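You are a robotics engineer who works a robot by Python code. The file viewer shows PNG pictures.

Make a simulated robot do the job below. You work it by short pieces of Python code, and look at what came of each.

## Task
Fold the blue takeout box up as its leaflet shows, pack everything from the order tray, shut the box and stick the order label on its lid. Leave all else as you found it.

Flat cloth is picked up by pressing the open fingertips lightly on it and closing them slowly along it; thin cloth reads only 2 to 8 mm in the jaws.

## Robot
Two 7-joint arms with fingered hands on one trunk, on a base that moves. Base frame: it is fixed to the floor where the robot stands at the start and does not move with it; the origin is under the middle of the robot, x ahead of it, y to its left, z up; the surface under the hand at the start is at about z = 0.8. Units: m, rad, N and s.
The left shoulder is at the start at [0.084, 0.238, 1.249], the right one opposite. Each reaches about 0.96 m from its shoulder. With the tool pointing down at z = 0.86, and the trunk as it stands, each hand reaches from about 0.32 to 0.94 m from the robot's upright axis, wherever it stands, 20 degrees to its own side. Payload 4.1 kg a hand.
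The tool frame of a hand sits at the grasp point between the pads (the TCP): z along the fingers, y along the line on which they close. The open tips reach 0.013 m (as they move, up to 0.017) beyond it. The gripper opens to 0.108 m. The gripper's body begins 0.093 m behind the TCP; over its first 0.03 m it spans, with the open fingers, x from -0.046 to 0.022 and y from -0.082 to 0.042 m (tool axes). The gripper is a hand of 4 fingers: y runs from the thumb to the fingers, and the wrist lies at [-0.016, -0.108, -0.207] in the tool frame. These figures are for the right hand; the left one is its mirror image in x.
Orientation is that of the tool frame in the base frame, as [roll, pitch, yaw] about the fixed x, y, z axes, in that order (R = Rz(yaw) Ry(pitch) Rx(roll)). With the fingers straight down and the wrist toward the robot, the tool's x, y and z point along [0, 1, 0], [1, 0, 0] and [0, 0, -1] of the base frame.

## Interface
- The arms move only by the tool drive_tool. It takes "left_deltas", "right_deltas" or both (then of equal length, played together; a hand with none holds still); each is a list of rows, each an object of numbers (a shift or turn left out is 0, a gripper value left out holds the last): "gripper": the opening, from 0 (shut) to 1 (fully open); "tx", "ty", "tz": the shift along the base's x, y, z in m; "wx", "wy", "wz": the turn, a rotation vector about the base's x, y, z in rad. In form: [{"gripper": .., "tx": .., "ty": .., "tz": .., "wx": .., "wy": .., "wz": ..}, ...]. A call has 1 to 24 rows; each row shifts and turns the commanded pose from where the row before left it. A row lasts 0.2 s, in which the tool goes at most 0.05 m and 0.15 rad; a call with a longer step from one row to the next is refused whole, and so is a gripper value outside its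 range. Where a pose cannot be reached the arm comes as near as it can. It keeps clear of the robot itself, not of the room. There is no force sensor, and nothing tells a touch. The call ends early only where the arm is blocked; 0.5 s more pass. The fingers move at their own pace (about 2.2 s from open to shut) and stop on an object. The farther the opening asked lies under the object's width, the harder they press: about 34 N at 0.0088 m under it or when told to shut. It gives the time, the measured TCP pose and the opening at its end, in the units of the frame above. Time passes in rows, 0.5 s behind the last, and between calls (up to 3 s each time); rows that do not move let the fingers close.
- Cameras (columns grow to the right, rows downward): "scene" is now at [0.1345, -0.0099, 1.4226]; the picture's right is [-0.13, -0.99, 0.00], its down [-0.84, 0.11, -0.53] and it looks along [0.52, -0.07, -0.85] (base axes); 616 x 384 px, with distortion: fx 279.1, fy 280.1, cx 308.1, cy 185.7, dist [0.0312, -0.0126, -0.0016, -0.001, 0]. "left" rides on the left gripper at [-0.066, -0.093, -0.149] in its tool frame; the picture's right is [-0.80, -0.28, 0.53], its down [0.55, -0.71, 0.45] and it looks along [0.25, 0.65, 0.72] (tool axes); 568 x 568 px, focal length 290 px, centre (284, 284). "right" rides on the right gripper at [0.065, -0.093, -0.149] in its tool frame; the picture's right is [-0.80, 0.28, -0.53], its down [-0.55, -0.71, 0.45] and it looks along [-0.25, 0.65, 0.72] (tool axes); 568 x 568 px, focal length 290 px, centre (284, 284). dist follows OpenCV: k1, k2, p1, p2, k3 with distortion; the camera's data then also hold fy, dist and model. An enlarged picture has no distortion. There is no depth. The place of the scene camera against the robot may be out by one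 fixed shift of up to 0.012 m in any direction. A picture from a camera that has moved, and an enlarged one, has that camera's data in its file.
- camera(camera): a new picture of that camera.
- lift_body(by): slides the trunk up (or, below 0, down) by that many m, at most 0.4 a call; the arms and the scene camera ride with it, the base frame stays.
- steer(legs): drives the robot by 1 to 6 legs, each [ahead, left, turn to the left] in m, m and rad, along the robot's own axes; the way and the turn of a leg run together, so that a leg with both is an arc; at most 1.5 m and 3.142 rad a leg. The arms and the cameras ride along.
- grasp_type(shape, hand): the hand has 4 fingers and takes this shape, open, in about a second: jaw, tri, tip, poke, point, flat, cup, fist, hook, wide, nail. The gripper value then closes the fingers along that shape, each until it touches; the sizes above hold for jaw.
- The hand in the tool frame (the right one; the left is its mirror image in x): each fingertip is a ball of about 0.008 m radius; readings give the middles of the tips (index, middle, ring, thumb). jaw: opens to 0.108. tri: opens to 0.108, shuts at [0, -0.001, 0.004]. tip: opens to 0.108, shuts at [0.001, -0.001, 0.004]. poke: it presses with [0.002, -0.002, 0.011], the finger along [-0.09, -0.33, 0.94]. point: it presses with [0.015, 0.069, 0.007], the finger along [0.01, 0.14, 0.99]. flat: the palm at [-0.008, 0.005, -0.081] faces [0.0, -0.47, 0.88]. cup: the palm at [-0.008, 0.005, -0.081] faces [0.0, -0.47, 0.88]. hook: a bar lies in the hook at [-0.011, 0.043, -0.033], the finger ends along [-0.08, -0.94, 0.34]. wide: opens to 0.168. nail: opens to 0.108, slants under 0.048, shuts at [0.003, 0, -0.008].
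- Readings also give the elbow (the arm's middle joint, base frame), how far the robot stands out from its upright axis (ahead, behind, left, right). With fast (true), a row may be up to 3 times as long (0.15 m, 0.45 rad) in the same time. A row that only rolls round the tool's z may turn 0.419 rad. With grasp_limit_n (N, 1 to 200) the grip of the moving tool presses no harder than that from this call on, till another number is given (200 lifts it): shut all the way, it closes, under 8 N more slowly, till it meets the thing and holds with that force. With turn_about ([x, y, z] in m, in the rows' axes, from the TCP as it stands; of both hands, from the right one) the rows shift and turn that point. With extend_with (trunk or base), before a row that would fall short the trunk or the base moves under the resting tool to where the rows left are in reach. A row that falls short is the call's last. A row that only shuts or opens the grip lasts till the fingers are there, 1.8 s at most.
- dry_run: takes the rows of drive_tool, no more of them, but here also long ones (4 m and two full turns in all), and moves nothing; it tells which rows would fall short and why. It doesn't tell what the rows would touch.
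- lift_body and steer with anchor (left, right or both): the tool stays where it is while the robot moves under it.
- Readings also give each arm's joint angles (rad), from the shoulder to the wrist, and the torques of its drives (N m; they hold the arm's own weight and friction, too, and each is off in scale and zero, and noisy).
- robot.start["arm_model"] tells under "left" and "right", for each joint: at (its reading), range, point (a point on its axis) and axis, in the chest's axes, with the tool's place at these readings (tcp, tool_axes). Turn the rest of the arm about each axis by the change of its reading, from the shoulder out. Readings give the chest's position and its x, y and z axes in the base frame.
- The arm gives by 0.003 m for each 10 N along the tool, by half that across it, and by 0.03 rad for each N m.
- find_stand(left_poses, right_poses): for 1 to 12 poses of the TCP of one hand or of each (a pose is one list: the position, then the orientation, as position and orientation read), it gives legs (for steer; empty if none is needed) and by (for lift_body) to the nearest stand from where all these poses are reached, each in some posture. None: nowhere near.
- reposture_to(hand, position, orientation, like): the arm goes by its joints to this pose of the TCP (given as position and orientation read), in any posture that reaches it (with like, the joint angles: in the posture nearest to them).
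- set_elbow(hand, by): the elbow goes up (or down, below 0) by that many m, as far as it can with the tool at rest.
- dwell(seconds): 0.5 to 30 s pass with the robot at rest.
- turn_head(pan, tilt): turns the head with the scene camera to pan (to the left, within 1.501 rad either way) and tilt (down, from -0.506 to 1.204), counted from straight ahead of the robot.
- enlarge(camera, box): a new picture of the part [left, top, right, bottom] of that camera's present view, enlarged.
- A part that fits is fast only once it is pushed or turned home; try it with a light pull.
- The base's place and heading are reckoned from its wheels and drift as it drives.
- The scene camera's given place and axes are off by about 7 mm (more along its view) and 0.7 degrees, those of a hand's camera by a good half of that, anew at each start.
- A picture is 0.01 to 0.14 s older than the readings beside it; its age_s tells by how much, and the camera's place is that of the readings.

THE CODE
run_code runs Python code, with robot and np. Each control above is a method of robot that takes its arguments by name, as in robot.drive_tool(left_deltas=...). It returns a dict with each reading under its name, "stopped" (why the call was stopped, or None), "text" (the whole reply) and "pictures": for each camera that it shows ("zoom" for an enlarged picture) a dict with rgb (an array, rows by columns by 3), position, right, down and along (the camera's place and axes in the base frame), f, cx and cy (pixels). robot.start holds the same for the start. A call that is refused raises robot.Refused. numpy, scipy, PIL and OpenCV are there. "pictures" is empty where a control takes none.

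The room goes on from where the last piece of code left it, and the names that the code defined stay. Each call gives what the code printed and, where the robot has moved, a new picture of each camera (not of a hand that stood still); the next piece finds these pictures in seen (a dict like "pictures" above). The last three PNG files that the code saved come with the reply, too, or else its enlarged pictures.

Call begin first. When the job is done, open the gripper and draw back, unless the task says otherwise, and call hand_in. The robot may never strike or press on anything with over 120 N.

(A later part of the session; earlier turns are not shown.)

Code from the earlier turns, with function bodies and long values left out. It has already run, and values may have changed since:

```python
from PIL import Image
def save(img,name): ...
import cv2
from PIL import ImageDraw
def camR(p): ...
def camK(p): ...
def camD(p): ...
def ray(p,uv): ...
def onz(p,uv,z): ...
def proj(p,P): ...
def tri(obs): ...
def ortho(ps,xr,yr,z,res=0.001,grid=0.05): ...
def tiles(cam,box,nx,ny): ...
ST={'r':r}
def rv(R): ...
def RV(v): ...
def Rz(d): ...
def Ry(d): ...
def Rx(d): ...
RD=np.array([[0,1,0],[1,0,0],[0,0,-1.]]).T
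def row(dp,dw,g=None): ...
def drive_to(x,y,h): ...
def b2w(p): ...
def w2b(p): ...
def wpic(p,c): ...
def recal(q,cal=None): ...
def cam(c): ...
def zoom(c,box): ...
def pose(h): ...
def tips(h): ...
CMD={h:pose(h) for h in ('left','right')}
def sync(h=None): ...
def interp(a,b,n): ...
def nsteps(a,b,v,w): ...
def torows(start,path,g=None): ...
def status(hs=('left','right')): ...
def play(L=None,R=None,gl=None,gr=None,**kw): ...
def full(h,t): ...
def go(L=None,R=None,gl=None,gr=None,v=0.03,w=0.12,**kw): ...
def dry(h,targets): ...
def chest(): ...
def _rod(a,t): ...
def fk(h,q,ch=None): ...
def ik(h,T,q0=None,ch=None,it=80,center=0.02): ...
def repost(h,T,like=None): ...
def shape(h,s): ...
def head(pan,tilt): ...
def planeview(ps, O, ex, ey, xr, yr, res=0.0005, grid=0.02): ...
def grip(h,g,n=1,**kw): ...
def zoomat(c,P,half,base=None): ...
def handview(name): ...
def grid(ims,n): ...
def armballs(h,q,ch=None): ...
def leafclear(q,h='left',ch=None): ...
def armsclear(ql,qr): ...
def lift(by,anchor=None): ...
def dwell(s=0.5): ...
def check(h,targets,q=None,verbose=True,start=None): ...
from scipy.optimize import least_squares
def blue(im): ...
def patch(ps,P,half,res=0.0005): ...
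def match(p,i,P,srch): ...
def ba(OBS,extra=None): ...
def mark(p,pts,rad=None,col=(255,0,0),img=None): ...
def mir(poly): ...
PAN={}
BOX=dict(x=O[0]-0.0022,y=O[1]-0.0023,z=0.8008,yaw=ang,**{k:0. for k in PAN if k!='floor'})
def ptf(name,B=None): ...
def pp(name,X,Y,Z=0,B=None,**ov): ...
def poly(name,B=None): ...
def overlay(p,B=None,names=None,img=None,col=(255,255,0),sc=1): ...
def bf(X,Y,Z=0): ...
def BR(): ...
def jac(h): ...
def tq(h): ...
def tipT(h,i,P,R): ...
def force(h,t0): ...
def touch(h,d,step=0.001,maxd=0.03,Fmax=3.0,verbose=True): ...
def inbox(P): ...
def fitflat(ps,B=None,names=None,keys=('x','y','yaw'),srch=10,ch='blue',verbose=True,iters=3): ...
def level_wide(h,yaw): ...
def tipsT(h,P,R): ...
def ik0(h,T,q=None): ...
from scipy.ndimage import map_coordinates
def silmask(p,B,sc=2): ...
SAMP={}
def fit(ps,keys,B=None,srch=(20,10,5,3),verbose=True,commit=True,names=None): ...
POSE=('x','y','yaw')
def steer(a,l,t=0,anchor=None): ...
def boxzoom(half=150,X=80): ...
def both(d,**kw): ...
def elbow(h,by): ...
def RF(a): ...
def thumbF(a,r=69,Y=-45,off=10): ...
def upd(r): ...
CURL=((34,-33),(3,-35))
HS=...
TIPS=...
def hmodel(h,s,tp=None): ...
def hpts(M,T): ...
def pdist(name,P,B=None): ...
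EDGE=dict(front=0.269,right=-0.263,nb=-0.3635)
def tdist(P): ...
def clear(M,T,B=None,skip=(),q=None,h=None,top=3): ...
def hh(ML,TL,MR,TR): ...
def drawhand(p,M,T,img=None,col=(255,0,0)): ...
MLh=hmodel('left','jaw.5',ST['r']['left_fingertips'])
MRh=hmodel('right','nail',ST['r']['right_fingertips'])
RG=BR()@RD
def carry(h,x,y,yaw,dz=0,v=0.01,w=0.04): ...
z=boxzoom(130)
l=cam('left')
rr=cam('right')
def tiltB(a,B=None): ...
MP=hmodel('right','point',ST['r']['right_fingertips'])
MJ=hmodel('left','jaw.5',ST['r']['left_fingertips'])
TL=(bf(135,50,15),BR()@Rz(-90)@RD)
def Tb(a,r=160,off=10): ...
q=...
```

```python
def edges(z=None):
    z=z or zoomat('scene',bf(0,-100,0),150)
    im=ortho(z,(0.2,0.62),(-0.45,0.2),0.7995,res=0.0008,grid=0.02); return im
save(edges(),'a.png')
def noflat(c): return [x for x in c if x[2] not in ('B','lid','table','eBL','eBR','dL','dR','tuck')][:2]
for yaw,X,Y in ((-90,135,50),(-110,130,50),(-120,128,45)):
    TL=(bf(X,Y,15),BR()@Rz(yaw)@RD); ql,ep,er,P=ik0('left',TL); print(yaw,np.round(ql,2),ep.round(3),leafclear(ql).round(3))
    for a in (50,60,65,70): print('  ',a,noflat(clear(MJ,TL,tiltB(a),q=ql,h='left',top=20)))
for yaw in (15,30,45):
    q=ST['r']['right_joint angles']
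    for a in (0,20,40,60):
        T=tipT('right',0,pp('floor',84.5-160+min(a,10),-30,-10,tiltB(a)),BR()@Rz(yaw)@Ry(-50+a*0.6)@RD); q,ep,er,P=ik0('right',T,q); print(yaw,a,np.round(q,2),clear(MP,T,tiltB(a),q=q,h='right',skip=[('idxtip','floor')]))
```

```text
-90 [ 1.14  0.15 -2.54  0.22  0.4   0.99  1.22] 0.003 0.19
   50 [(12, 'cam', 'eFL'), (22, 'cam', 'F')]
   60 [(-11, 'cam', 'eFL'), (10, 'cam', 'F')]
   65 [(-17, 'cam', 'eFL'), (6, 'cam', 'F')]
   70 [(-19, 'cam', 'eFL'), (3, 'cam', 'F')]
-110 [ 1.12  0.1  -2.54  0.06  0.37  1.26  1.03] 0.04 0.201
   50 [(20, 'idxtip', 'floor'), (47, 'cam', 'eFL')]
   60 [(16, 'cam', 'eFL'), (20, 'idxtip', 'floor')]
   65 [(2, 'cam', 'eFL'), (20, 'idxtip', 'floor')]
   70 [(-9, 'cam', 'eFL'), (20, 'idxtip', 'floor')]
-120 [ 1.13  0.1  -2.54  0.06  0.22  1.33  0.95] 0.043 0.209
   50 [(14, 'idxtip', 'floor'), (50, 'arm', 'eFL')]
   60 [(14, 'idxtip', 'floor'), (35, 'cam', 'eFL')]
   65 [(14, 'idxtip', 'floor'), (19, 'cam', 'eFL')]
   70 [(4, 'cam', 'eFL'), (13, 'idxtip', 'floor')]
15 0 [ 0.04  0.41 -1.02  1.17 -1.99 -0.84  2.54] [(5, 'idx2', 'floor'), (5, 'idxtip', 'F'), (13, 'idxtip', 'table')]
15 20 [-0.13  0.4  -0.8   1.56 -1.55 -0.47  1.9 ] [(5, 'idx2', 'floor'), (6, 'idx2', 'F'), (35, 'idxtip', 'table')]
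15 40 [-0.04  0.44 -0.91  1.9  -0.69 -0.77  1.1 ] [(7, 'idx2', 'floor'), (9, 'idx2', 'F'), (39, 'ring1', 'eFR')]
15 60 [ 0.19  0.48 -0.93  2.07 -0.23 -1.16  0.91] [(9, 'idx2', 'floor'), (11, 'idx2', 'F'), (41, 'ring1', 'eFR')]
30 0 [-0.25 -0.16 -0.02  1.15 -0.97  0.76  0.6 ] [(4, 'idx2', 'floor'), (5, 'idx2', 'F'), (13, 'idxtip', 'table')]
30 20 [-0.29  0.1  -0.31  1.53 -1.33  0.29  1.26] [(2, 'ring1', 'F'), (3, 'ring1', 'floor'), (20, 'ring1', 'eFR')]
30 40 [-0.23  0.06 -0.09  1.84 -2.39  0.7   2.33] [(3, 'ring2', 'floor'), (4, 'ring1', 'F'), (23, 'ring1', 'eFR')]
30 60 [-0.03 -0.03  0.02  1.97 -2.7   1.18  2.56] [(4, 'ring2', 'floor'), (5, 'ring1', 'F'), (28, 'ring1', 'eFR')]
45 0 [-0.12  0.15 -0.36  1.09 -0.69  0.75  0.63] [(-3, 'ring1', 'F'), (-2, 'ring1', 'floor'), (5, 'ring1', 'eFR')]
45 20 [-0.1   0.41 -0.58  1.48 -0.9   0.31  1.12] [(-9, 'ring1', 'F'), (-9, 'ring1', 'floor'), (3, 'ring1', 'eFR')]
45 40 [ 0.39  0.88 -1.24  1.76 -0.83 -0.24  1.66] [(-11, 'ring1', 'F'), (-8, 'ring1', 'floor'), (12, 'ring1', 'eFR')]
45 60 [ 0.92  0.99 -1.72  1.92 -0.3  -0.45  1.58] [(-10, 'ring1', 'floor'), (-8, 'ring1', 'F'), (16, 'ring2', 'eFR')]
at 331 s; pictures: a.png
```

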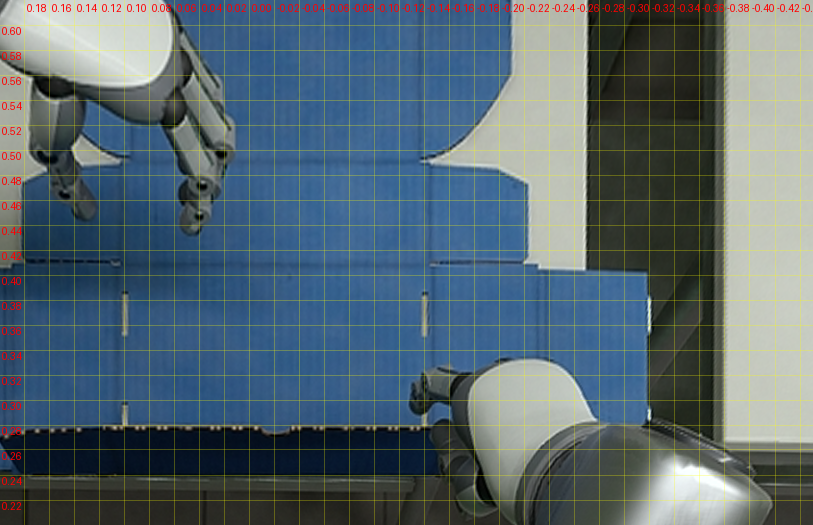

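```python
EDGE.update(front=0.266,right=-0.269,nb=-0.378)
both([0,0,0.1]); lift(-0.1); steer(0.02,0); head(0,0.75)
go(L=(bf(128,45,120),BR()@Rz(-115)@RD)); dwell(); sync()
z=boxzoom(150); l=cam('left'); rr=cam('right'); fit([z,l,rr],POSE+('F',))
go(L=(bf(128,45,22),BR()@Rz(-115)@RD),v=0.025); tl0=tq('left')
print(touch('left',[0,0,-1],Fmax=14,verbose=False),force('left',tl0),inbox(tips('left')));  print(leafclear(ST['r']['left_joint angles']))
def Rb_(a): return BR()@Rz(12)@Ry(-48+a*0.6)@RD
def Tb(a,r=None,off=10): return tipT('right',0,pp('floor',84.5-(160-min(a,10) if r is None else r),-20,-off,tiltB(a)),Rb_(a))
go(R=tipT('right',0,bf(-130,-20,100),Rb_(0))); go(R=tipT('right',0,bf(-115,-20,-14),Rb_(0))); status()
save(zoomat('right',bf(-84,-20,0),100)['rgb'],'a.png')
```

```text
base [-0.2297 -0.0032] -0.007
fit n=775 inl=0.94 x=0.3236(0.0001) y=-0.01892(0.0002) yaw=0.01992(0.04) F=86.08(0.2)
True [  2.5441  -2.4818 -16.3438] [[105.5326  13.7261  10.5651]
 [123.5852   6.5258  11.5835]
 [138.8411  -1.0159  15.0169]
 [146.4384  72.5587  12.6626]]
0.18656980009295585
left p [0.4514 0.0255 0.8163] err [-0.2 -0.6  9.5] rot [-0.5 -0.1  0.3] gap 0.0536 elb [0.23 0.24 1.16] q [1.36, 0.319, -2.204, 0.567, -0.066, 1.138, 1.084]
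right p [ 0.1906 -0.1387  0.8196] err [ 23.8 -76.2  82.7] rot [-7.9 43.4 -2.5] gap 0.0 elb [-0.2  -0.31  0.87] q [-0.145, 0.22, -0.639, 2.318, -0.216, -1.429, 0.445]
at 353 s; pictures: scene, right, left, a.png
```

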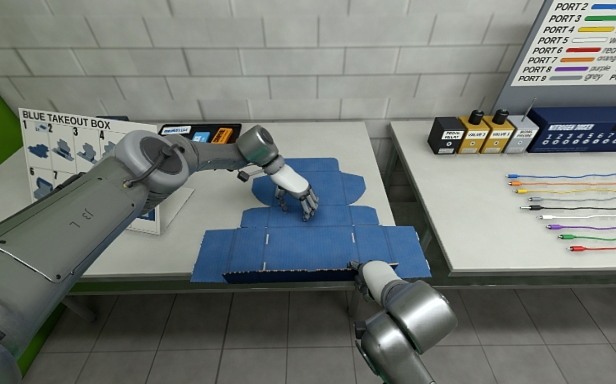

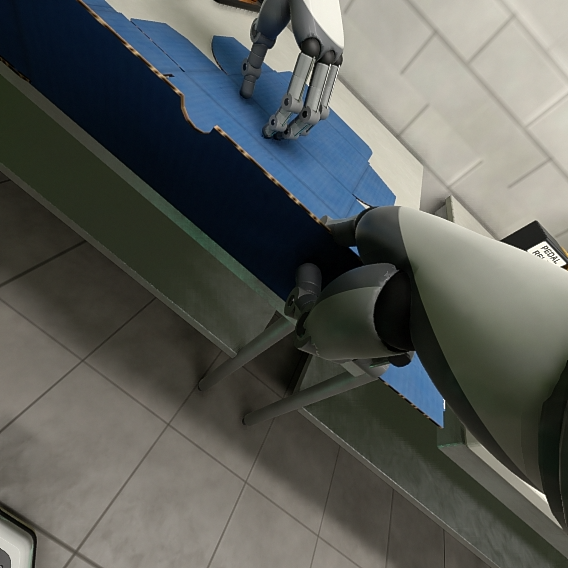

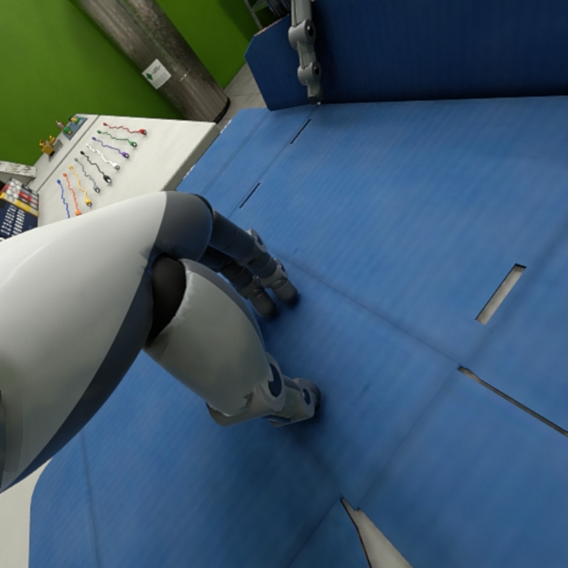

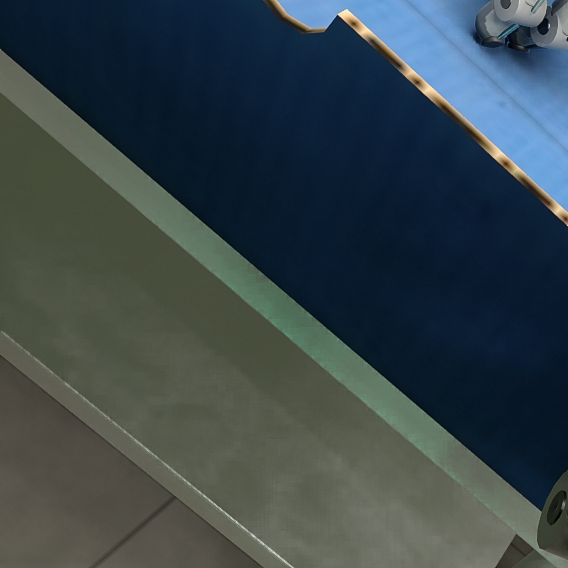

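```python
print(ST['r']['text'][:1500]); print(inbox(tips('right')))
z=boxzoom(130); l=cam('left'); rr=cam('right'); fit([z,l,rr],POSE+('F',))
print(clear(hmodel('right','point',ST['r']['right_fingertips']),pose('right'),top=5))
```

```text
clock: 352.3
left_position: [0.3591, -0.4137, 0.8163]
left_orientation: [3.135, -0.005, -0.245]
left_finger_gap: 0.0536
left_shape: jaw
left_fingertips: [[-0.0082, 0.0345, 0.0049], [0.0111, 0.0342, 0.0051], [0.0273, 0.0351, 0.0001], [0.0019, -0.0356, 0.0029]]
left_joint angles: [1.36, 0.319, -2.204, 0.567, -0.066, 1.138, 1.084]
left_joint torques: [18.4, 3.7, -0.25, -0.91, -1.01, 0.0, 0.2]
left_elbow: [0.1049, -0.2404, 1.1616]
right_position: [0.133, -0.6231, 0.8196]
right_orientation: [3.073, -0.004, 1.918]
right_finger_gap: 0.0
right_shape: point
right_fingertips: [[0.0154, 0.0744, -0.0034], [-0.0111, -0.0091, -0.0646], [-0.0266, -0.0113, -0.0676], [0.0117, 0.0334, -0.0286]]
right_joint angles: [-0.145, 0.22, -0.639, 2.318, -0.216, -1.429, 0.445]
right_joint torques: [-6.59, 5.74, -1.88, -9.3, 2.79, -4.86, -0.58]
right_elbow: [-0.218, -0.8594, 0.8701]
right joints allow a turn about the tool's z of: [0.698, -5.585]
trunk travel left (down, up): [-0.753, 0.187]
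robot x, y, heading: [-0.3054, -0.5672, 0.178]
stands out: [0.792, 0.289, 0.325, 0.381]
chest position: [-0.3086, -0.5655, 1.2463]
chest axes: [[0.9843, 0.1763, 0.002], [-0.1763, 0.9843, -0.0005], [-0.002, 0.0002, 1.0]]
head pan, tilt: [-0.002, 0.749]
[[ -62.4776  -92.6782   27.3528]
 [-144.5261 -133.1504   82.5795]
 [-144.3955 -148.8458   85.3596]
 [-103.9405 -103.2879   49.6685]]
fit n=657 inl=0.81 x=0.3241(0.0001) y=-0.01916(0.0002) yaw=0.04628(0.04) F=91.75(0.8)
[(-8, 'idx2', 'F'), (4, 'ring1', 'eFR'), (19, 'idxtip', 'floor'), (21, 'idxtip', 'table'), (36, 'idxtip', 'SR')]
at 353 s; pictures: 607_zoom.png
```

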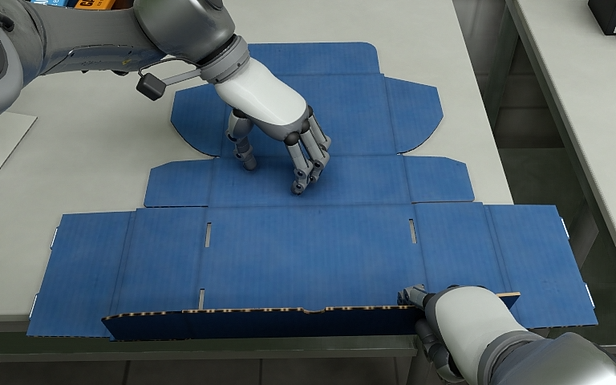

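```python
r=upd(robot.drive_tool(right_deltas=[{'tz':0.01}]*4+[{'tz':0.025}]*4)); print(r['stopped'],[k for k in r if k not in robot.start]); print(r['text'][:300]); sync('right'); status(['right']); print(tq('right'))
def play(L=None,R=None,gl=None,gr=None,tol=0.018,**kw):
    n=len(L) if L is not None else len(R)
    for s in range(0,n,24):
        a={}
        for h,P,g in (('left',L,gl),('right',R,gr)):
            if P is not None:
                a[h+'_deltas']=torows(CMD[h],P[s:s+24],g[s:s+24] if isinstance(g,(list,np.ndarray)) else g)
        d=robot.dry_run(**a)['text']
        if 'fall short' in d: print('DRY:',d[:600]); raise RuntimeError('would fall short; nothing moved in this call')
        r=upd(robot.drive_tool(**a,**kw)); bad=bool(r['stopped']) or 'short' in r['text']
        for h,P in (('left',L),('right',R)):
            if P is not None:
                CMD[h]=(np.array(P[s:s+24][-1][0],float),P[s:s+24][-1][1]); p,Rm=pose(h)
                if np.linalg.norm(p-CMD[h][0])>tol or np.linalg.norm(rv(Rm@CMD[h][1].T))>0.1: bad=True
        if bad:
            print('STOPPED',r['stopped'],[l for l in r['text'].split('\n') if 'short' in l]); status()
            for h,P in (('left',L),('right',R)):
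                if P is not None: sync(h)
            raise RuntimeError('stopped or off target')
    return r
print(dry('right',[tipT('right',0,bf(-130,-20,100),Rb_(0))]))
z=boxzoom(130); l=cam('left'); rr=cam('right'); fit([z,l,rr],POSE+('F',)); save(np.hstack([z['rgb'],zoomat('right',bf(-84,-90,60),90,rr)['rgb'][:385]]),'a.png')
```

```text
None ['right hand out of reach, approached as far as the arm can', "right joints allow a turn about the tool's z of"]
clock: 354.6
left_position: [0.3605, -0.4141, 0.8165]
left_orientation: [3.139, -0.001, -0.251]
left_finger_gap: 0.0539
left_shape: jaw
left_fingertips: [[-0.008, 0.0346, 0.004], [0.0093, 0.0352, 0.0036], [0.0273, 0.0351, 0.0001], [0.0038, -0.0353, 0.003]]
left_joint angles: [1.374, 0.332, -2.203, 0
right p [ 0.189  -0.1407  0.9373] err [0. 0. 0.] rot [0. 0. 0.] gap 0.0 elb [-0.12 -0.18  0.87] q [0.061, -0.134, -0.456, 2.52, -0.278, -1.97, 0.073]
[ 8.23 -2.16 -2.36  5.32 -0.45  0.44 -0.02]
right hand would fall short: row 1 (row 1: the arm would meet the robot's body; short by 0.122 m and 0.838 rad; another posture of the arm reaches the last pose; with extend_with the robot looks for a place from which the rows are in reach)
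right fingertips at the last pose, as now bent (base frame): [[0.119, -0.523, 0.899], [0.041, -0.583, 0.885], [0.04, -0.601, 0.886], [0.08, -0.543, 0.894]]
fit n=683 inl=0.92 x=0.3241(9e-05) y=-0.01999(0.0002) yaw=-0.1314(0.04) F=80.42(0.7)
at 355 s; pictures: scene, right, a.png
```

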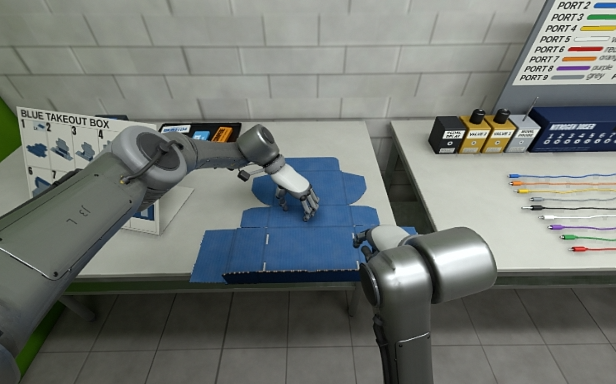

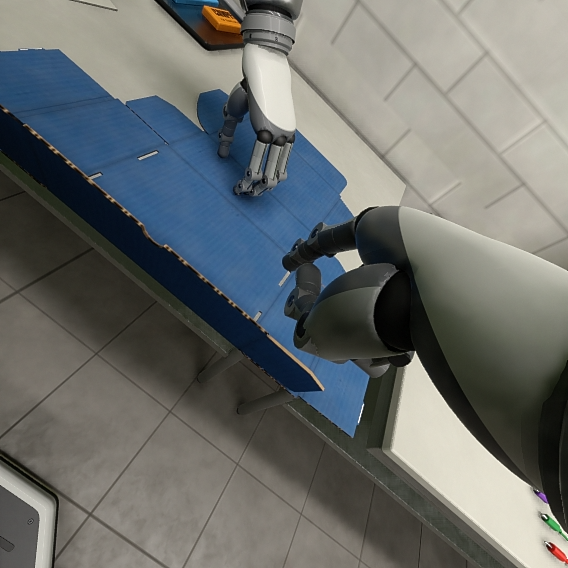

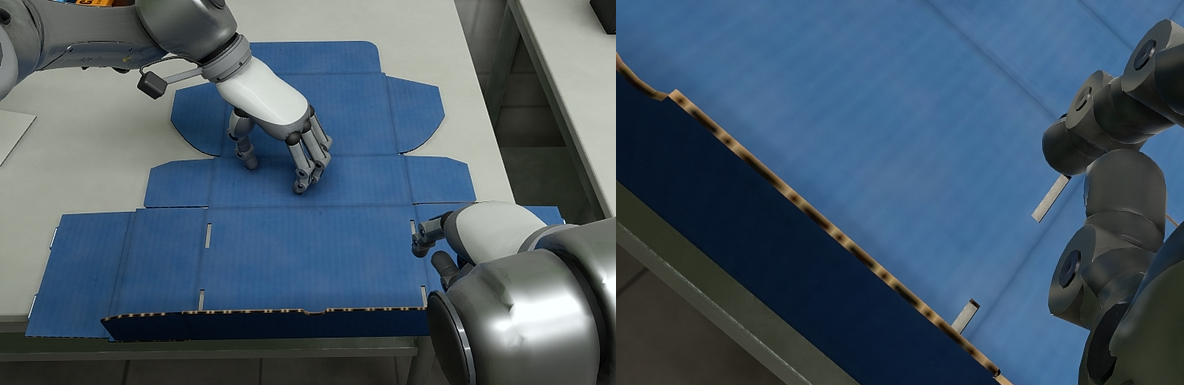

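```python
elbow('right',0.2); sync('right'); status(['right'])
# cut edges (not hinges) for ridge matching
HINGES=[]
def ishinge(n,s):
    for k,(par,hp,ax,pl) in PAN.items():
        if par is None: continue
        if k==n or par==n:
            j=0 if ax[0]==0 else 1
            if abs(s[j]*1000-hp[j])<0.6:
                o=np.array(pl)[np.abs(np.array(pl)[:,j]-hp[j])<0.6][:,1-j]
                if len(o) and o.min()-1<=s[1-j]*1000<=o.max()+1: return True
    return False
CUT={n:np.array([not ishinge(n,s) for s in SAMP[n][0]]) for n in PAN}
def visible(p,X,B,own):
    o=np.array(p['position']); vis=np.ones(len(X),bool)
    for n in PAN:
        if n==own: continue
        R,t=ptf(n,B); a=(o-t)@R; b=(X-t)@R; den=b[:,2]-a[2]; s=-a[2]/np.where(np.abs(den)<1e-9,1e-9,den)
        L=(a+(b-a)*s[:,None])*1000; c=(s>0)&((1-s)*np.linalg.norm(b-a,axis=1)>0.002)
        if not c.any(): continue
        A=np.array(PAN[n][3],float); Bq=np.roll(A,-1,0); E=Bq-A; y=L[:,1:2]; cond=((A[:,1]>y)!=(Bq[:,1]>y)); xi=A[:,0]+(y-A[:,1])*E[:,0]/np.where(E[:,1]==0,1e-9,E[:,1])
        vis&=~(c&((cond&(L[:,0:1]<xi)).sum(1)%2==1))
    return vis
def fit(ps,keys,B=None,srch=(20,10,5,3),verbose=True,commit=True,names=None):
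    if isinstance(ps,dict): ps=[ps]
    B=dict(B or BOX); BL=[cv2.GaussianBlur(blue(p['rgb']),(0,0),0.7) for p in ps]; B0=dict(B)
    scale=np.array([0.001 if k in ('x','y','z') else 0.5 for k in keys])
    for sr in srch:
        M=[]
        for p,bl in zip(ps,BL):
            sm=silmask(p,B); h,w=bl.shape
            for n in names or PAN:
                R,t=ptf(n,B); S,D=SAMP[n]; X=S@R.T+t; uv=proj(p,X); d=proj(p,X+0.001*D@R.T)-uv
                d/=np.linalg.norm(d,axis=1,keepdims=True)+1e-9; nn=np.c_[-d[:,1],d[:,0]]
                ok=(uv[:,0]>5)&(uv[:,0]<w-6)&(uv[:,1]>5)&(uv[:,1]<h-6)
                if not ok.any(): continue
                g=lambda q: sm[np.clip((q[:,1]*2+0.5).round().astype(int),0,2*h-1),np.clip((q[:,0]*2+0.5).round().astype(int),0,2*w-1)]
                a=g(uv+2*nn)|g(uv+4*nn); b=g(uv-2*nn)|g(uv-4*nn); sil=ok&(a!=b)
                rid=ok&(a==1)&(b==1)&CUT[n]
                if rid.any(): rid&=visible(p,X,B,n)
                nn[(a==1)&sil]*=-1
                idx=np.where(sil|rid)[0]
                if len(idx)==0: continue
                ts=np.arange(-sr-5,sr+5.01,0.5)
                Q=uv[idx,None,:]+ts[None,:,None]*nn[idx,None,:]
                v=map_coordinates(bl,[Q[...,1],Q[...,0]],order=1,mode='nearest')
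                sel=[];off=[];zz=[]
                for j in range(len(idx)):
                    if sil[idx[j]]:
                        c=np.where((v[j,:-1]>0.09)&(v[j,1:]<=0.09))[0]; c=[k for k in c if 9<=k<len(ts)-10 and v[j,k-5]>0.14 and v[j,k+6]<0.05]
                        if not c: continue
                        k=min(c,key=lambda k:abs(ts[k])); sel.append(idx[j]); off.append(ts[k]+0.5*(v[j,k]-0.09)/(v[j,k]-v[j,k+1])); zz.append(0)
                    else:
                        m=v[j,10:-10]; c=np.where((m<=v[j,9:-11])&(m<v[j,11:-9])&(np.minimum(v[j,:-20],v[j,20:])>np.maximum(m+0.09,0.12)))[0]+10
                        if len(c)==0: continue
                        k=min(c,key=lambda k:abs(ts[k])); sel.append(idx[j]); off.append(ts[k]); zz.append(-0.0008)
                if sel: M.append((p,n,S[sel]+np.c_[np.zeros((len(sel),2)),zz],nn[sel],uv[sel]+np.array(off)[:,None]*nn[sel]))
        def f(x,prior=True):
            Bx=dict(B,**dict(zip(keys,x))); e=[]; tf={}
            for p,n,S,nn,tg in M:
                if n not in tf: tf[n]=ptf(n,Bx)
                R,t=tf[n]; e.append(((proj(p,S@R.T+t)-tg)*nn).sum(1))
            if prior: e.append((x-np.array([B0[k] for k in keys]))/scale*0.02)
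            return np.concatenate(e)
        s=least_squares(f,np.array([B[k] for k in keys],float),loss='cauchy',f_scale=max(0.8,sr/4),x_scale=scale,max_nfev=25)
        B.update(zip(keys,s.x))
    e=f(s.x,False); sd=np.sqrt(np.diag(np.linalg.inv(s.jac.T@s.jac+1e-9*np.eye(len(keys)))))
    if verbose: print('fit n=%d inl=%.2f '%(len(e),(np.abs(e)<1.5).mean())+' '.join('%s=%.4g'%(k,B[k])+('(?%.0f)'%d if d>1.5 else '') for k,d in zip(keys,sd)))
    if commit: BOX.update(B)
    return B
BOX['F']=87
z=boxzoom(130); l=cam('left'); rr=cam('right'); fit([z,l,rr],POSE+('F','eFL','eFR')); save(np.hstack([overlay(z),overlay(rr)[100:485]]),'a.png')
```

```text
right p [ 0.189  -0.14    0.9366] err [0. 0. 0.] rot [0. 0. 0.] gap 0.1039 elb [-0.11 -0.18  0.87] q [0.058, -0.133, -0.461, 2.517, -0.283, -1.967, 0.075]
fit n=807 inl=0.92 x=0.3243 y=-0.01923 yaw=-0.04043 F=80.08 eFL=0.2443 eFR=0.4054
at 355 s; pictures: scene, right, a.png
```

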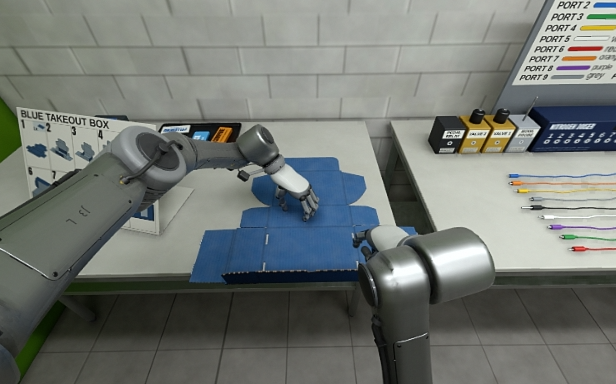

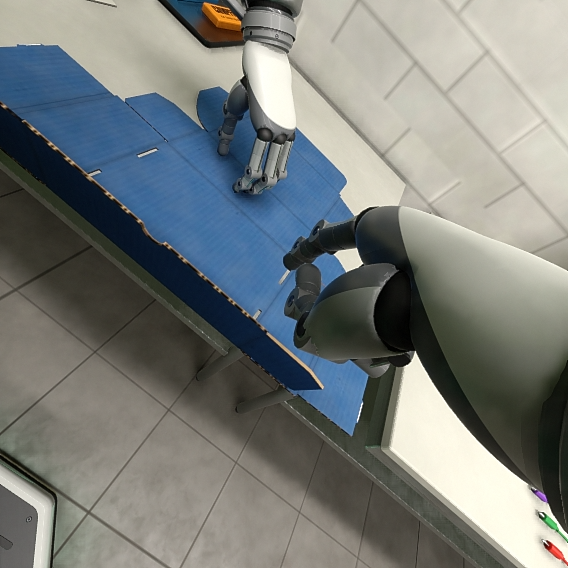

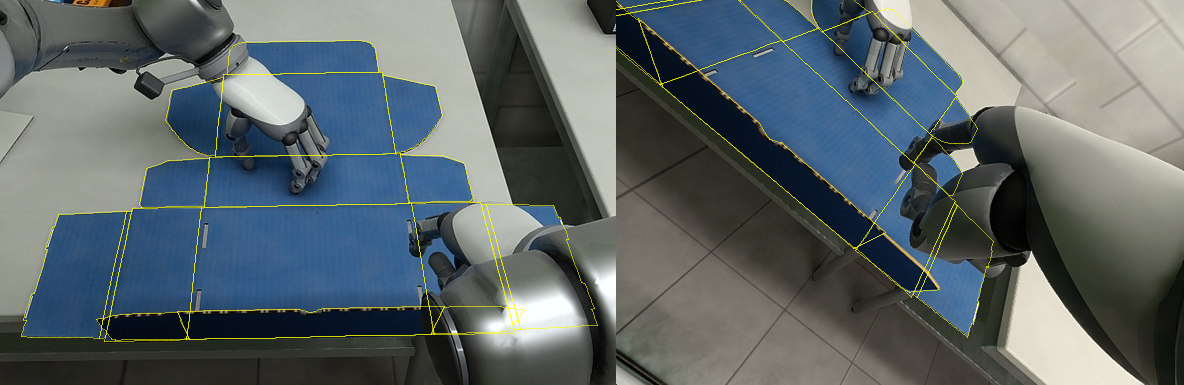

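```python
go(R=CMD['right'][0]+[0.06,-0.06,0.03]); status(['right'])
elbow('right',0.2); sync('right'); status(['right'])
dwell(1); z=boxzoom(130); l=cam('left'); rr=cam('right'); fit([z,l,rr],POSE+('F',)); fit([z],POSE+('F',),commit=False); fit([rr],POSE+('F',),commit=False)
for yaw,pitch in ((12,-48),(25,-45),(30,-35),(20,-35)):
    R=BR()@Rz(yaw)@Ry(pitch)@RD
    print(yaw,pitch,dry('right',[tipT('right',0,bf(-130,-60,130),R),tipT('right',0,bf(-115,-40,-14),R)]).split('\n')[0][:200], clear(MP,tipT('right',0,bf(-74,-40,-10),R),skip=[('idxtip','floor')]))
```

```text
DRY: right hand would fall short: row 2, 3 (row 2: the arm would meet the robot's body; short by 0.025 m and 0.0 rad; another posture of the arm reaches the last pose; with extend_with the robot looks for a place from which the rows are in reach)
right fingertips at the last pose, as now bent (base frame): [[0.26, -0.634, 0.966], [0.199, -0.685, 1.027], [0.201, -0.701, 1.034], [0.23, -0.649, 0.994]]
Traceback (most recent call last):
  File "code50", line 2, in <module>
    go(R=CMD['right'][0]+[0.06,-0.06,0.03]); status(['right'])
    ~~^^^^^^^^^^^^^^^^^^^^^^^^^^^^^^^^^^^^^
  File "code11", line 62, in go
    return play(interp(CMD['left'],L,n) if L else None,interp(CMD['right'],R,n) if R else None,gl,gr,**kw)
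  File "code48", line 11, in play
    if 'fall short' in d: print('DRY:',d[:600]); raise RuntimeError('would fall short; nothing moved in this call')
                                                 ^^^^^^^^^^^^^^^^^^^^^^^^^^^^^^^^^^^^^^^^^^^^^^^^^^^^^^^^^^^^^^^^^^
RuntimeError: would fall short; nothing moved in this call
at 355 s; pictures: scene
```

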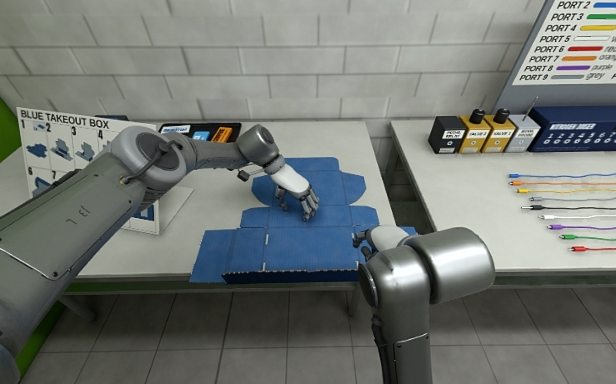

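```python
def feas(h,T,v=0.03,w=0.12):
    T=full(h,T); P=interp(CMD[h],T,nsteps(CMD[h],T,v,w))[:24]
    t=robot.dry_run(**{h+'_deltas':torows(CMD[h],P)})['text'].split('\n')[0]
    return 'ok' if 'every row' in t else t[:170]
p0,R0=CMD['right']
for d in ([0.06,0,0.03],[0.08,0.04,0.05],[0,-0.08,0.0],[0.05,0,0],[0.02,0.03,0.05]):
    for yw,pt in ((0,0),(25,0),(0,15),(25,15)):
        print(d,yw,pt,feas('right',(p0+d,Rz(yw)@Ry(pt)@R0)))
```

```text
[0.06, 0, 0.03] 0 0 right hand would fall short: row 2, 3 (row 2: the arm would meet the robot's body; short by 0.009 m and 0.0 rad; another posture of the arm reaches the last pose; with ex
[0.06, 0, 0.03] 25 0 ok
[0.06, 0, 0.03] 0 15 right hand would fall short: row 1, 2, 3 (row 1: the arm would meet the robot's body; short by 0.021 m and 0.087 rad; another posture of the arm reaches the last pose; wi
[0.06, 0, 0.03] 25 15 right hand would fall short: row 1, 2, 3, 4, 5 (row 1: the arm would meet the robot's body; short by 0.008 m and 0.052 rad; another posture of the arm reaches the last po
[0.08, 0.04, 0.05] 0 0 right hand would fall short: row 2, 3, 4 (row 2: the arm would meet the robot's body; short by 0.021 m and 0.0 rad; another posture of the arm reaches the last pose; with
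[0.08, 0.04, 0.05] 25 0 ok
[0.08, 0.04, 0.05] 0 15 right hand would fall short: row 1, 2, 3, 4 (row 1: the arm would meet the robot's body; short by 0.017 m and 0.035 rad; another posture of the arm reaches the last pose;
[0.08, 0.04, 0.05] 25 15 right hand would fall short: row 1, 2, 3, 4, 5 (row 1: the arm would meet the robot's body; short by 0.016 m and 0.07 rad; another posture of the arm reaches the last pos
[0, -0.08, 0.0] 0 0 right hand would fall short: row 1, 2, 3 (row 1: the arm would meet the robot's body; short by 0.026 m and 0.0 rad; another posture of the arm reaches the last pose; with
[0, -0.08, 0.0] 25 0 right hand would fall short: row 1, 2, 3, 4 (row 1: the arm would meet the robot's body; short by 0.02 m and 0.105 rad; another posture of the arm reaches the last pose; 
[0, -0.08, 0.0] 0 15 right hand would fall short: row 1, 2, 3 (row 1: the arm would meet the robot's body; short by 0.017 m and 0.052 rad; another posture of the arm reaches the last pose; wi
[0, -0.08, 0.0] 25 15 right hand would fall short: row 1, 2, 3, 4, 5 (row 1: the arm would meet the robot's body; short by 0.016 m and 0.105 rad; another posture of the arm reaches the last po
[0.05, 0, 0] 0 0 ok
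[0.05, 0, 0] 25 0 ok
[0.05, 0, 0] 0 15 right hand would fall short: row 1, 2, 3 (row 1: the arm would meet the robot's body; short by 0.015 m and 0.07 rad; another posture of the arm reaches the last pose; wit
[0.05, 0, 0] 25 15 right hand would fall short: row 1, 2, 3, 4, 5 (row 1: the arm would meet the robot's body; short by 0.004 m and 0.035 rad; another posture of the arm reaches the last po
[0.02, 0.03, 0.05] 0 0 right hand would fall short: row 1, 2, 3 (row 1: the arm would meet the robot's body; short by 0.007 m and 0.0 rad; another posture of the arm reaches the last pose; with
[0.02, 0.03, 0.05] 25 0 right hand would fall short: row 1, 2, 3, 4 (row 1: the arm would meet the robot's body; short by 0.016 m and 0.105 rad; another posture of the arm reaches the last pose;
[0.02, 0.03, 0.05] 0 15 right hand would fall short: row 1, 2, 3 (row 1: the arm would meet the robot's body; short by 0.02 m and 0.087 rad; another posture of the arm reaches the last pose; wit
[0.02, 0.03, 0.05] 25 15 right hand would fall short: row 1, 2, 3, 4, 5 (row 1: the arm would meet the robot's body; short by 0.008 m and 0.07 rad; another posture of the arm reaches the last pos
at 355 s; pictures: scene
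```

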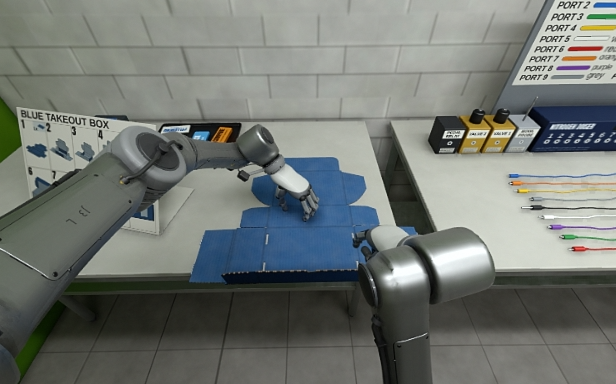

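```python
go(R=(p0+[0.06,0,0.03],Rz(25)@R0)); status(['right'])
elbow('right',0.2); sync('right'); status(['right'])
dwell(1); z=boxzoom(130); l=cam('left'); rr=cam('right'); fit([z,l,rr],POSE+('F',)); fit([z],POSE+('F',),commit=False); fit([rr],POSE+('F',),commit=False)
def feasp(h,Ts,v=0.045,w=0.14):
    P=[];a=CMD[h]
    for T in Ts:
        T=full(h,T); P+=interp(a,T,nsteps(a,T,v,w)); a=T
    if len(P)>24: P=[P[int(i)] for i in np.round(np.linspace(0,len(P)-1,24))]
    t=robot.dry_run(**{h+'_deltas':torows(CMD[h],P)})['text'].split('\n')[0]
    return 'ok' if 'every row' in t else ('of %d: '%len(P))+t[:170]
for yaw,pitch in ((12,-48),(25,-45),(30,-35),(20,-35)):
    R=BR()@Rz(yaw)@Ry(pitch)@RD
    print(yaw,pitch,feasp('right',[tipT('right',0,bf(-130,-60,130),R),tipT('right',0,bf(-115,-40,-14),R)]), clear(MP,tipT('right',0,bf(-74,-40,-10),R),skip=[('idxtip','floor')]))
save(overlay(z),'a.png')
```

```text
right p [ 0.2482 -0.1406  0.9662] err [-0.8 -0.6 -0.4] rot [ 0.2  0.3 -0.1] gap 0.1039 elb [-0.01 -0.31  0.9 ] q [0.312, 0.223, -0.33, 2.47, 0.442, -1.958, 0.169]
right p [ 0.2493 -0.1407  0.9662] err [0. 0. 0.] rot [0. 0. 0.] gap 0.1039 elb [ 0.05 -0.53  1.08] q [0.637, 0.977, -0.901, 2.52, 0.644, -1.36, 0.866]
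fit n=888 inl=0.94 x=0.324 y=-0.01864 yaw=-0.08503 F=79.78
fit n=421 inl=0.98 x=0.3241 y=-0.01911 yaw=-0.1197 F=80.04
fit n=379 inl=0.96 x=0.3239 y=-0.01709 yaw=-0.0565 F=79.52
12 -48 of 11: right hand would fall short: row 2, 3, 4, 5, 6, 7 (row 2: the arm would meet the robot's body; short by 0.012 m and 0.087 rad; another posture of the arm reaches the last [(-1, 'idx2', 'floor'), (0, 'idx2', 'F'), (8, 'idxtip', 'table')]
25 -45 of 10: right hand would fall short: row 2, 3, 4, 5, 6 (row 2: the arm would meet the robot's body; short by 0.017 m and 0.105 rad; another posture of the arm reaches the last po [(-2, 'idx2', 'F'), (-2, 'idx2', 'floor'), (8, 'idxtip', 'table')]
30 -35 of 9: right hand would fall short: row 2, 3, 4, 5 (row 2: the arm would meet the robot's body; short by 0.021 m and 0.105 rad; another posture of the arm reaches the last pose; [(-5, 'idx2', 'F'), (-5, 'idx2', 'floor'), (7, 'idxtip', 'table')]
20 -35 of 9: right hand would fall short: row 2, 3, 4, 5 (row 2: the arm would meet the robot's body; short by 0.023 m and 0.122 rad; another posture of the arm reaches the last pose; [(-4, 'idx2', 'F'), (-4, 'idx2', 'floor'), (7, 'idxtip', 'table')]
at 359 s; pictures: scene, right, a.png
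```

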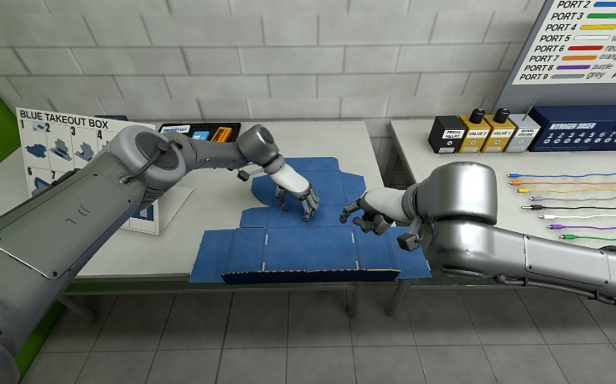

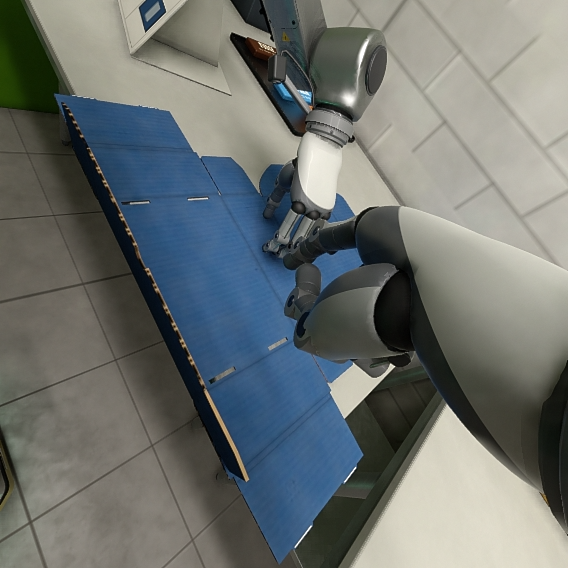

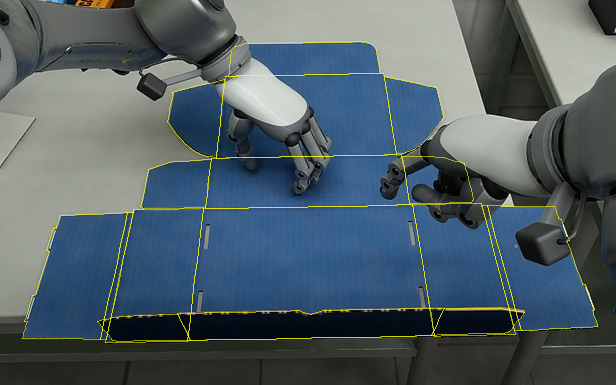

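```python
shape('right','jaw'); grip('right',0.35)
M0=hmodel('right','jaw0'); MJ=hmodel('left','jaw.5',ST['r']['left_fingertips'])
def Tg(a,lag=0.1,Y=-62,r=48,up=0):
    B=tiltB(a); B['F']=BOX['F']-lag*a
    R,t=ptf('F',B); Rh=R@Ry(-90)@RD
    return (pp('F',-84.5-r-up,Y,2.5,B),Rh),B
q=ST['r']['right_joint angles']
for a in (0,20,40,50,60,64):
    T,B=Tg(a); q,ep,er,P=ik0('right',T,q)
    print(a,np.round(q,2),round(ep,3),hh(MJ,pose('left'),M0,T),noflat(clear(MJ,pose('left'),B,q=ST['r']['left_joint angles'],h='left',top=20)),round(armsclear(ST['r']['left_joint angles'],q),3))
print(feasp('right',[Tg(0,up=85)[0],Tg(0)[0]]+[Tg(a)[0] for a in (10,20,30,40,50,60,64)]))
```

```text
0 [ 0.39  0.54 -1.2   2.25 -0.26 -1.66  1.32] 0.0 (170, 'idx1', 'mid1') [(15, 'idxtip', 'floor'), (74, 'thumbtip', 'SL')] 0.159
20 [ 0.56  0.46 -0.91  2.27  0.29 -1.93  1.21] 0.0 (147, 'idx1', 'mid1') [(16, 'idxtip', 'floor'), (74, 'thumbtip', 'SL')] 0.125
40 [ 0.83  0.51 -0.79  2.06  0.89 -1.98  1.28] 0.0 (121, 'idx1', 'mid1') [(16, 'idxtip', 'floor'), (74, 'thumbtip', 'SL')] 0.095
50 [ 0.94  0.5  -0.77  1.86  1.09 -1.98  1.23] 0.0 (109, 'palm', 'idx1') [(16, 'idxtip', 'floor'), (54, 'arm', 'eFL')] 0.084
60 [ 1.06  0.48 -0.78  1.61  1.25 -1.98  1.14] 0.0 (99, 'palm', 'idx1') [(16, 'idxtip', 'floor'), (31, 'arm', 'eFL')] 0.077
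64 [ 1.1   0.46 -0.79  1.49  1.3  -1.98  1.09] 0.0 (95, 'palm', 'idx1') [(16, 'idxtip', 'floor'), (24, 'arm', 'eFL')] 0.075
ok
at 363 s; pictures: scene, right
```

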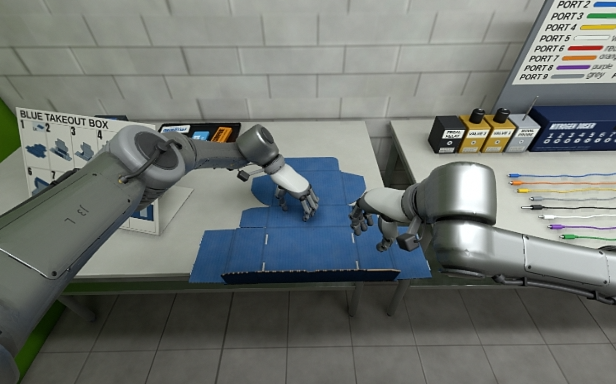

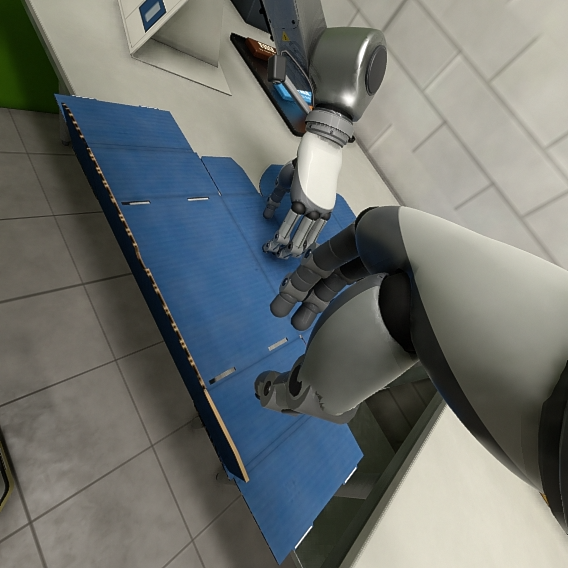

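```python
go(R=Tg(0,up=85)[0]); sync('right'); go(R=Tg(0,up=85)[0]); go(R=Tg(0)[0],v=0.02); status()
grip('right',0.0,3,grasp_limit_n=20); print(inbox(tips('right')))
BOX0=dict(BOX)
play(R=[Tg(a)[0] for a in np.arange(2.5,35.1,2.5)]); status()
dwell(); B=tiltB(35); z=boxzoom(140); l=cam('left')
B=fit([z,l],('x','y','z','yaw','pitch','B','F','lid'),B=B,commit=False); save(np.hstack([overlay(z,B),overlay(l,B)[:385]]),'a.png')
```

```text
left p [0.4534 0.0239 0.815 ] err [ 1.8 -2.2  8.2] rot [-0.1  0.1  0.2] gap 0.0536 elb [0.23 0.24 1.17] q [1.37, 0.33, -2.201, 0.597, -0.075, 1.122, 1.087]
right p [ 0.2329 -0.0811  0.8468] err [-0.5 -0.6 -1.7] rot [0.  0.3 0.1] gap 0.0382 elb [-0.08 -0.35  0.88] q [0.164, 0.347, -0.974, 2.222, -0.382, -1.59, 1.0]
[[-85.8883 -54.6832  41.9438]
 [-84.814  -72.9806  43.1198]
 [-86.7773 -91.3919  47.1082]
 [-99.7242 -61.9346  42.2193]]
left p [0.4536 0.025  0.8171] err [ 2.  -1.1 10.3] rot [-0.2  0.2  0.3] gap 0.0534 elb [0.24 0.24 1.17] q [1.375, 0.337, -2.199, 0.609, -0.077, 1.119, 1.091]
right p [ 0.2894 -0.0788  0.9396] err [-0.2  1.8 -2. ] rot [0.2 0.  0.4] gap 0.0 elb [ 0.12 -0.37  1.01] q [0.75, 0.49, -0.799, 2.154, 0.742, -1.997, 1.271]
fit n=365 inl=0.81 x=0.3392 y=-0.01817 z=0.849 yaw=-0.3882 pitch=34.31 B=34.46 F=80.75 lid=-0.2127
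at 374 s; pictures: scene, right, a.png
```

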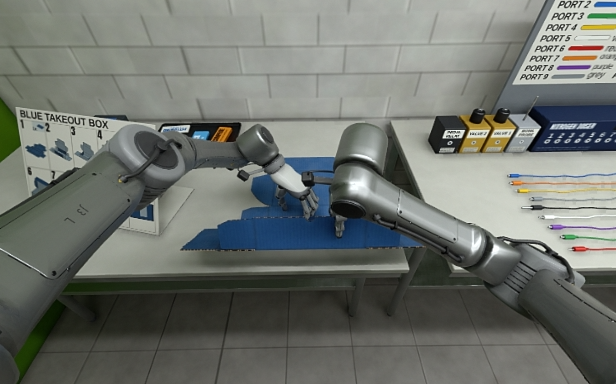

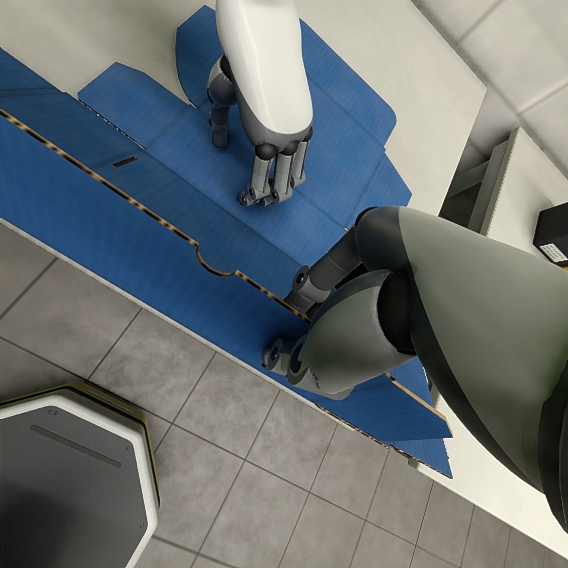

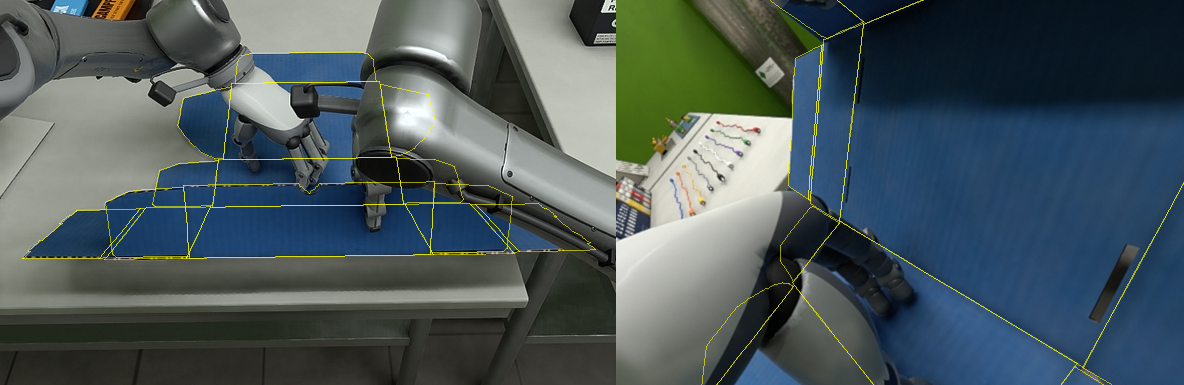

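```python
play(R=[Tg(a)[0] for a in list(np.arange(37.5,63,2.5))+[64]]); dwell(); status(['right'])
B=tiltB(64); z=boxzoom(140); l=cam('left')
B=fit([z,l],('x','y','z','yaw','pitch','B','F'),B=B,commit=False); im=overlay(z,B)
play(R=[Tg(a)[0] for a in np.arange(61,36,-3)])
go(L=CMD['left'][0]+[0,0,0.14],v=0.02)
play(R=[Tg(a)[0] for a in np.arange(36,-0.1,-3)]); 
grip('right',0.35,2); go(R=Tg(0,up=85)[0],v=0.02); dwell()
BOX['B']=33
z=boxzoom(140); l=cam('left'); rr=cam('right'); fit([z,l,rr],POSE+('F','B','lid','tuck'),srch=(30,15,6,3)); save(np.hstack([im,overlay(z)]),'a.png')
```

```text
right p [ 0.3713 -0.0809  0.9825] err [-0.  -0.2 -0.9] rot [ 0.4 -0.  -0. ] gap 0.0 elb [ 0.21 -0.35  1.16] q [1.189, 0.56, -0.962, 1.534, 1.454, -1.831, 1.134]
fit n=461 inl=0.85 x=0.3715 y=-0.01838 z=0.8751 yaw=-0.3467 pitch=64.63 B=65.36 F=70.04(?2)
fit n=786 inl=0.94 x=0.3223 y=-0.02202 yaw=-2.285 F=85.46 B=26.5 lid=-0.5425 tuck=0.2508
at 389 s; pictures: scene, right, left, a.png
```

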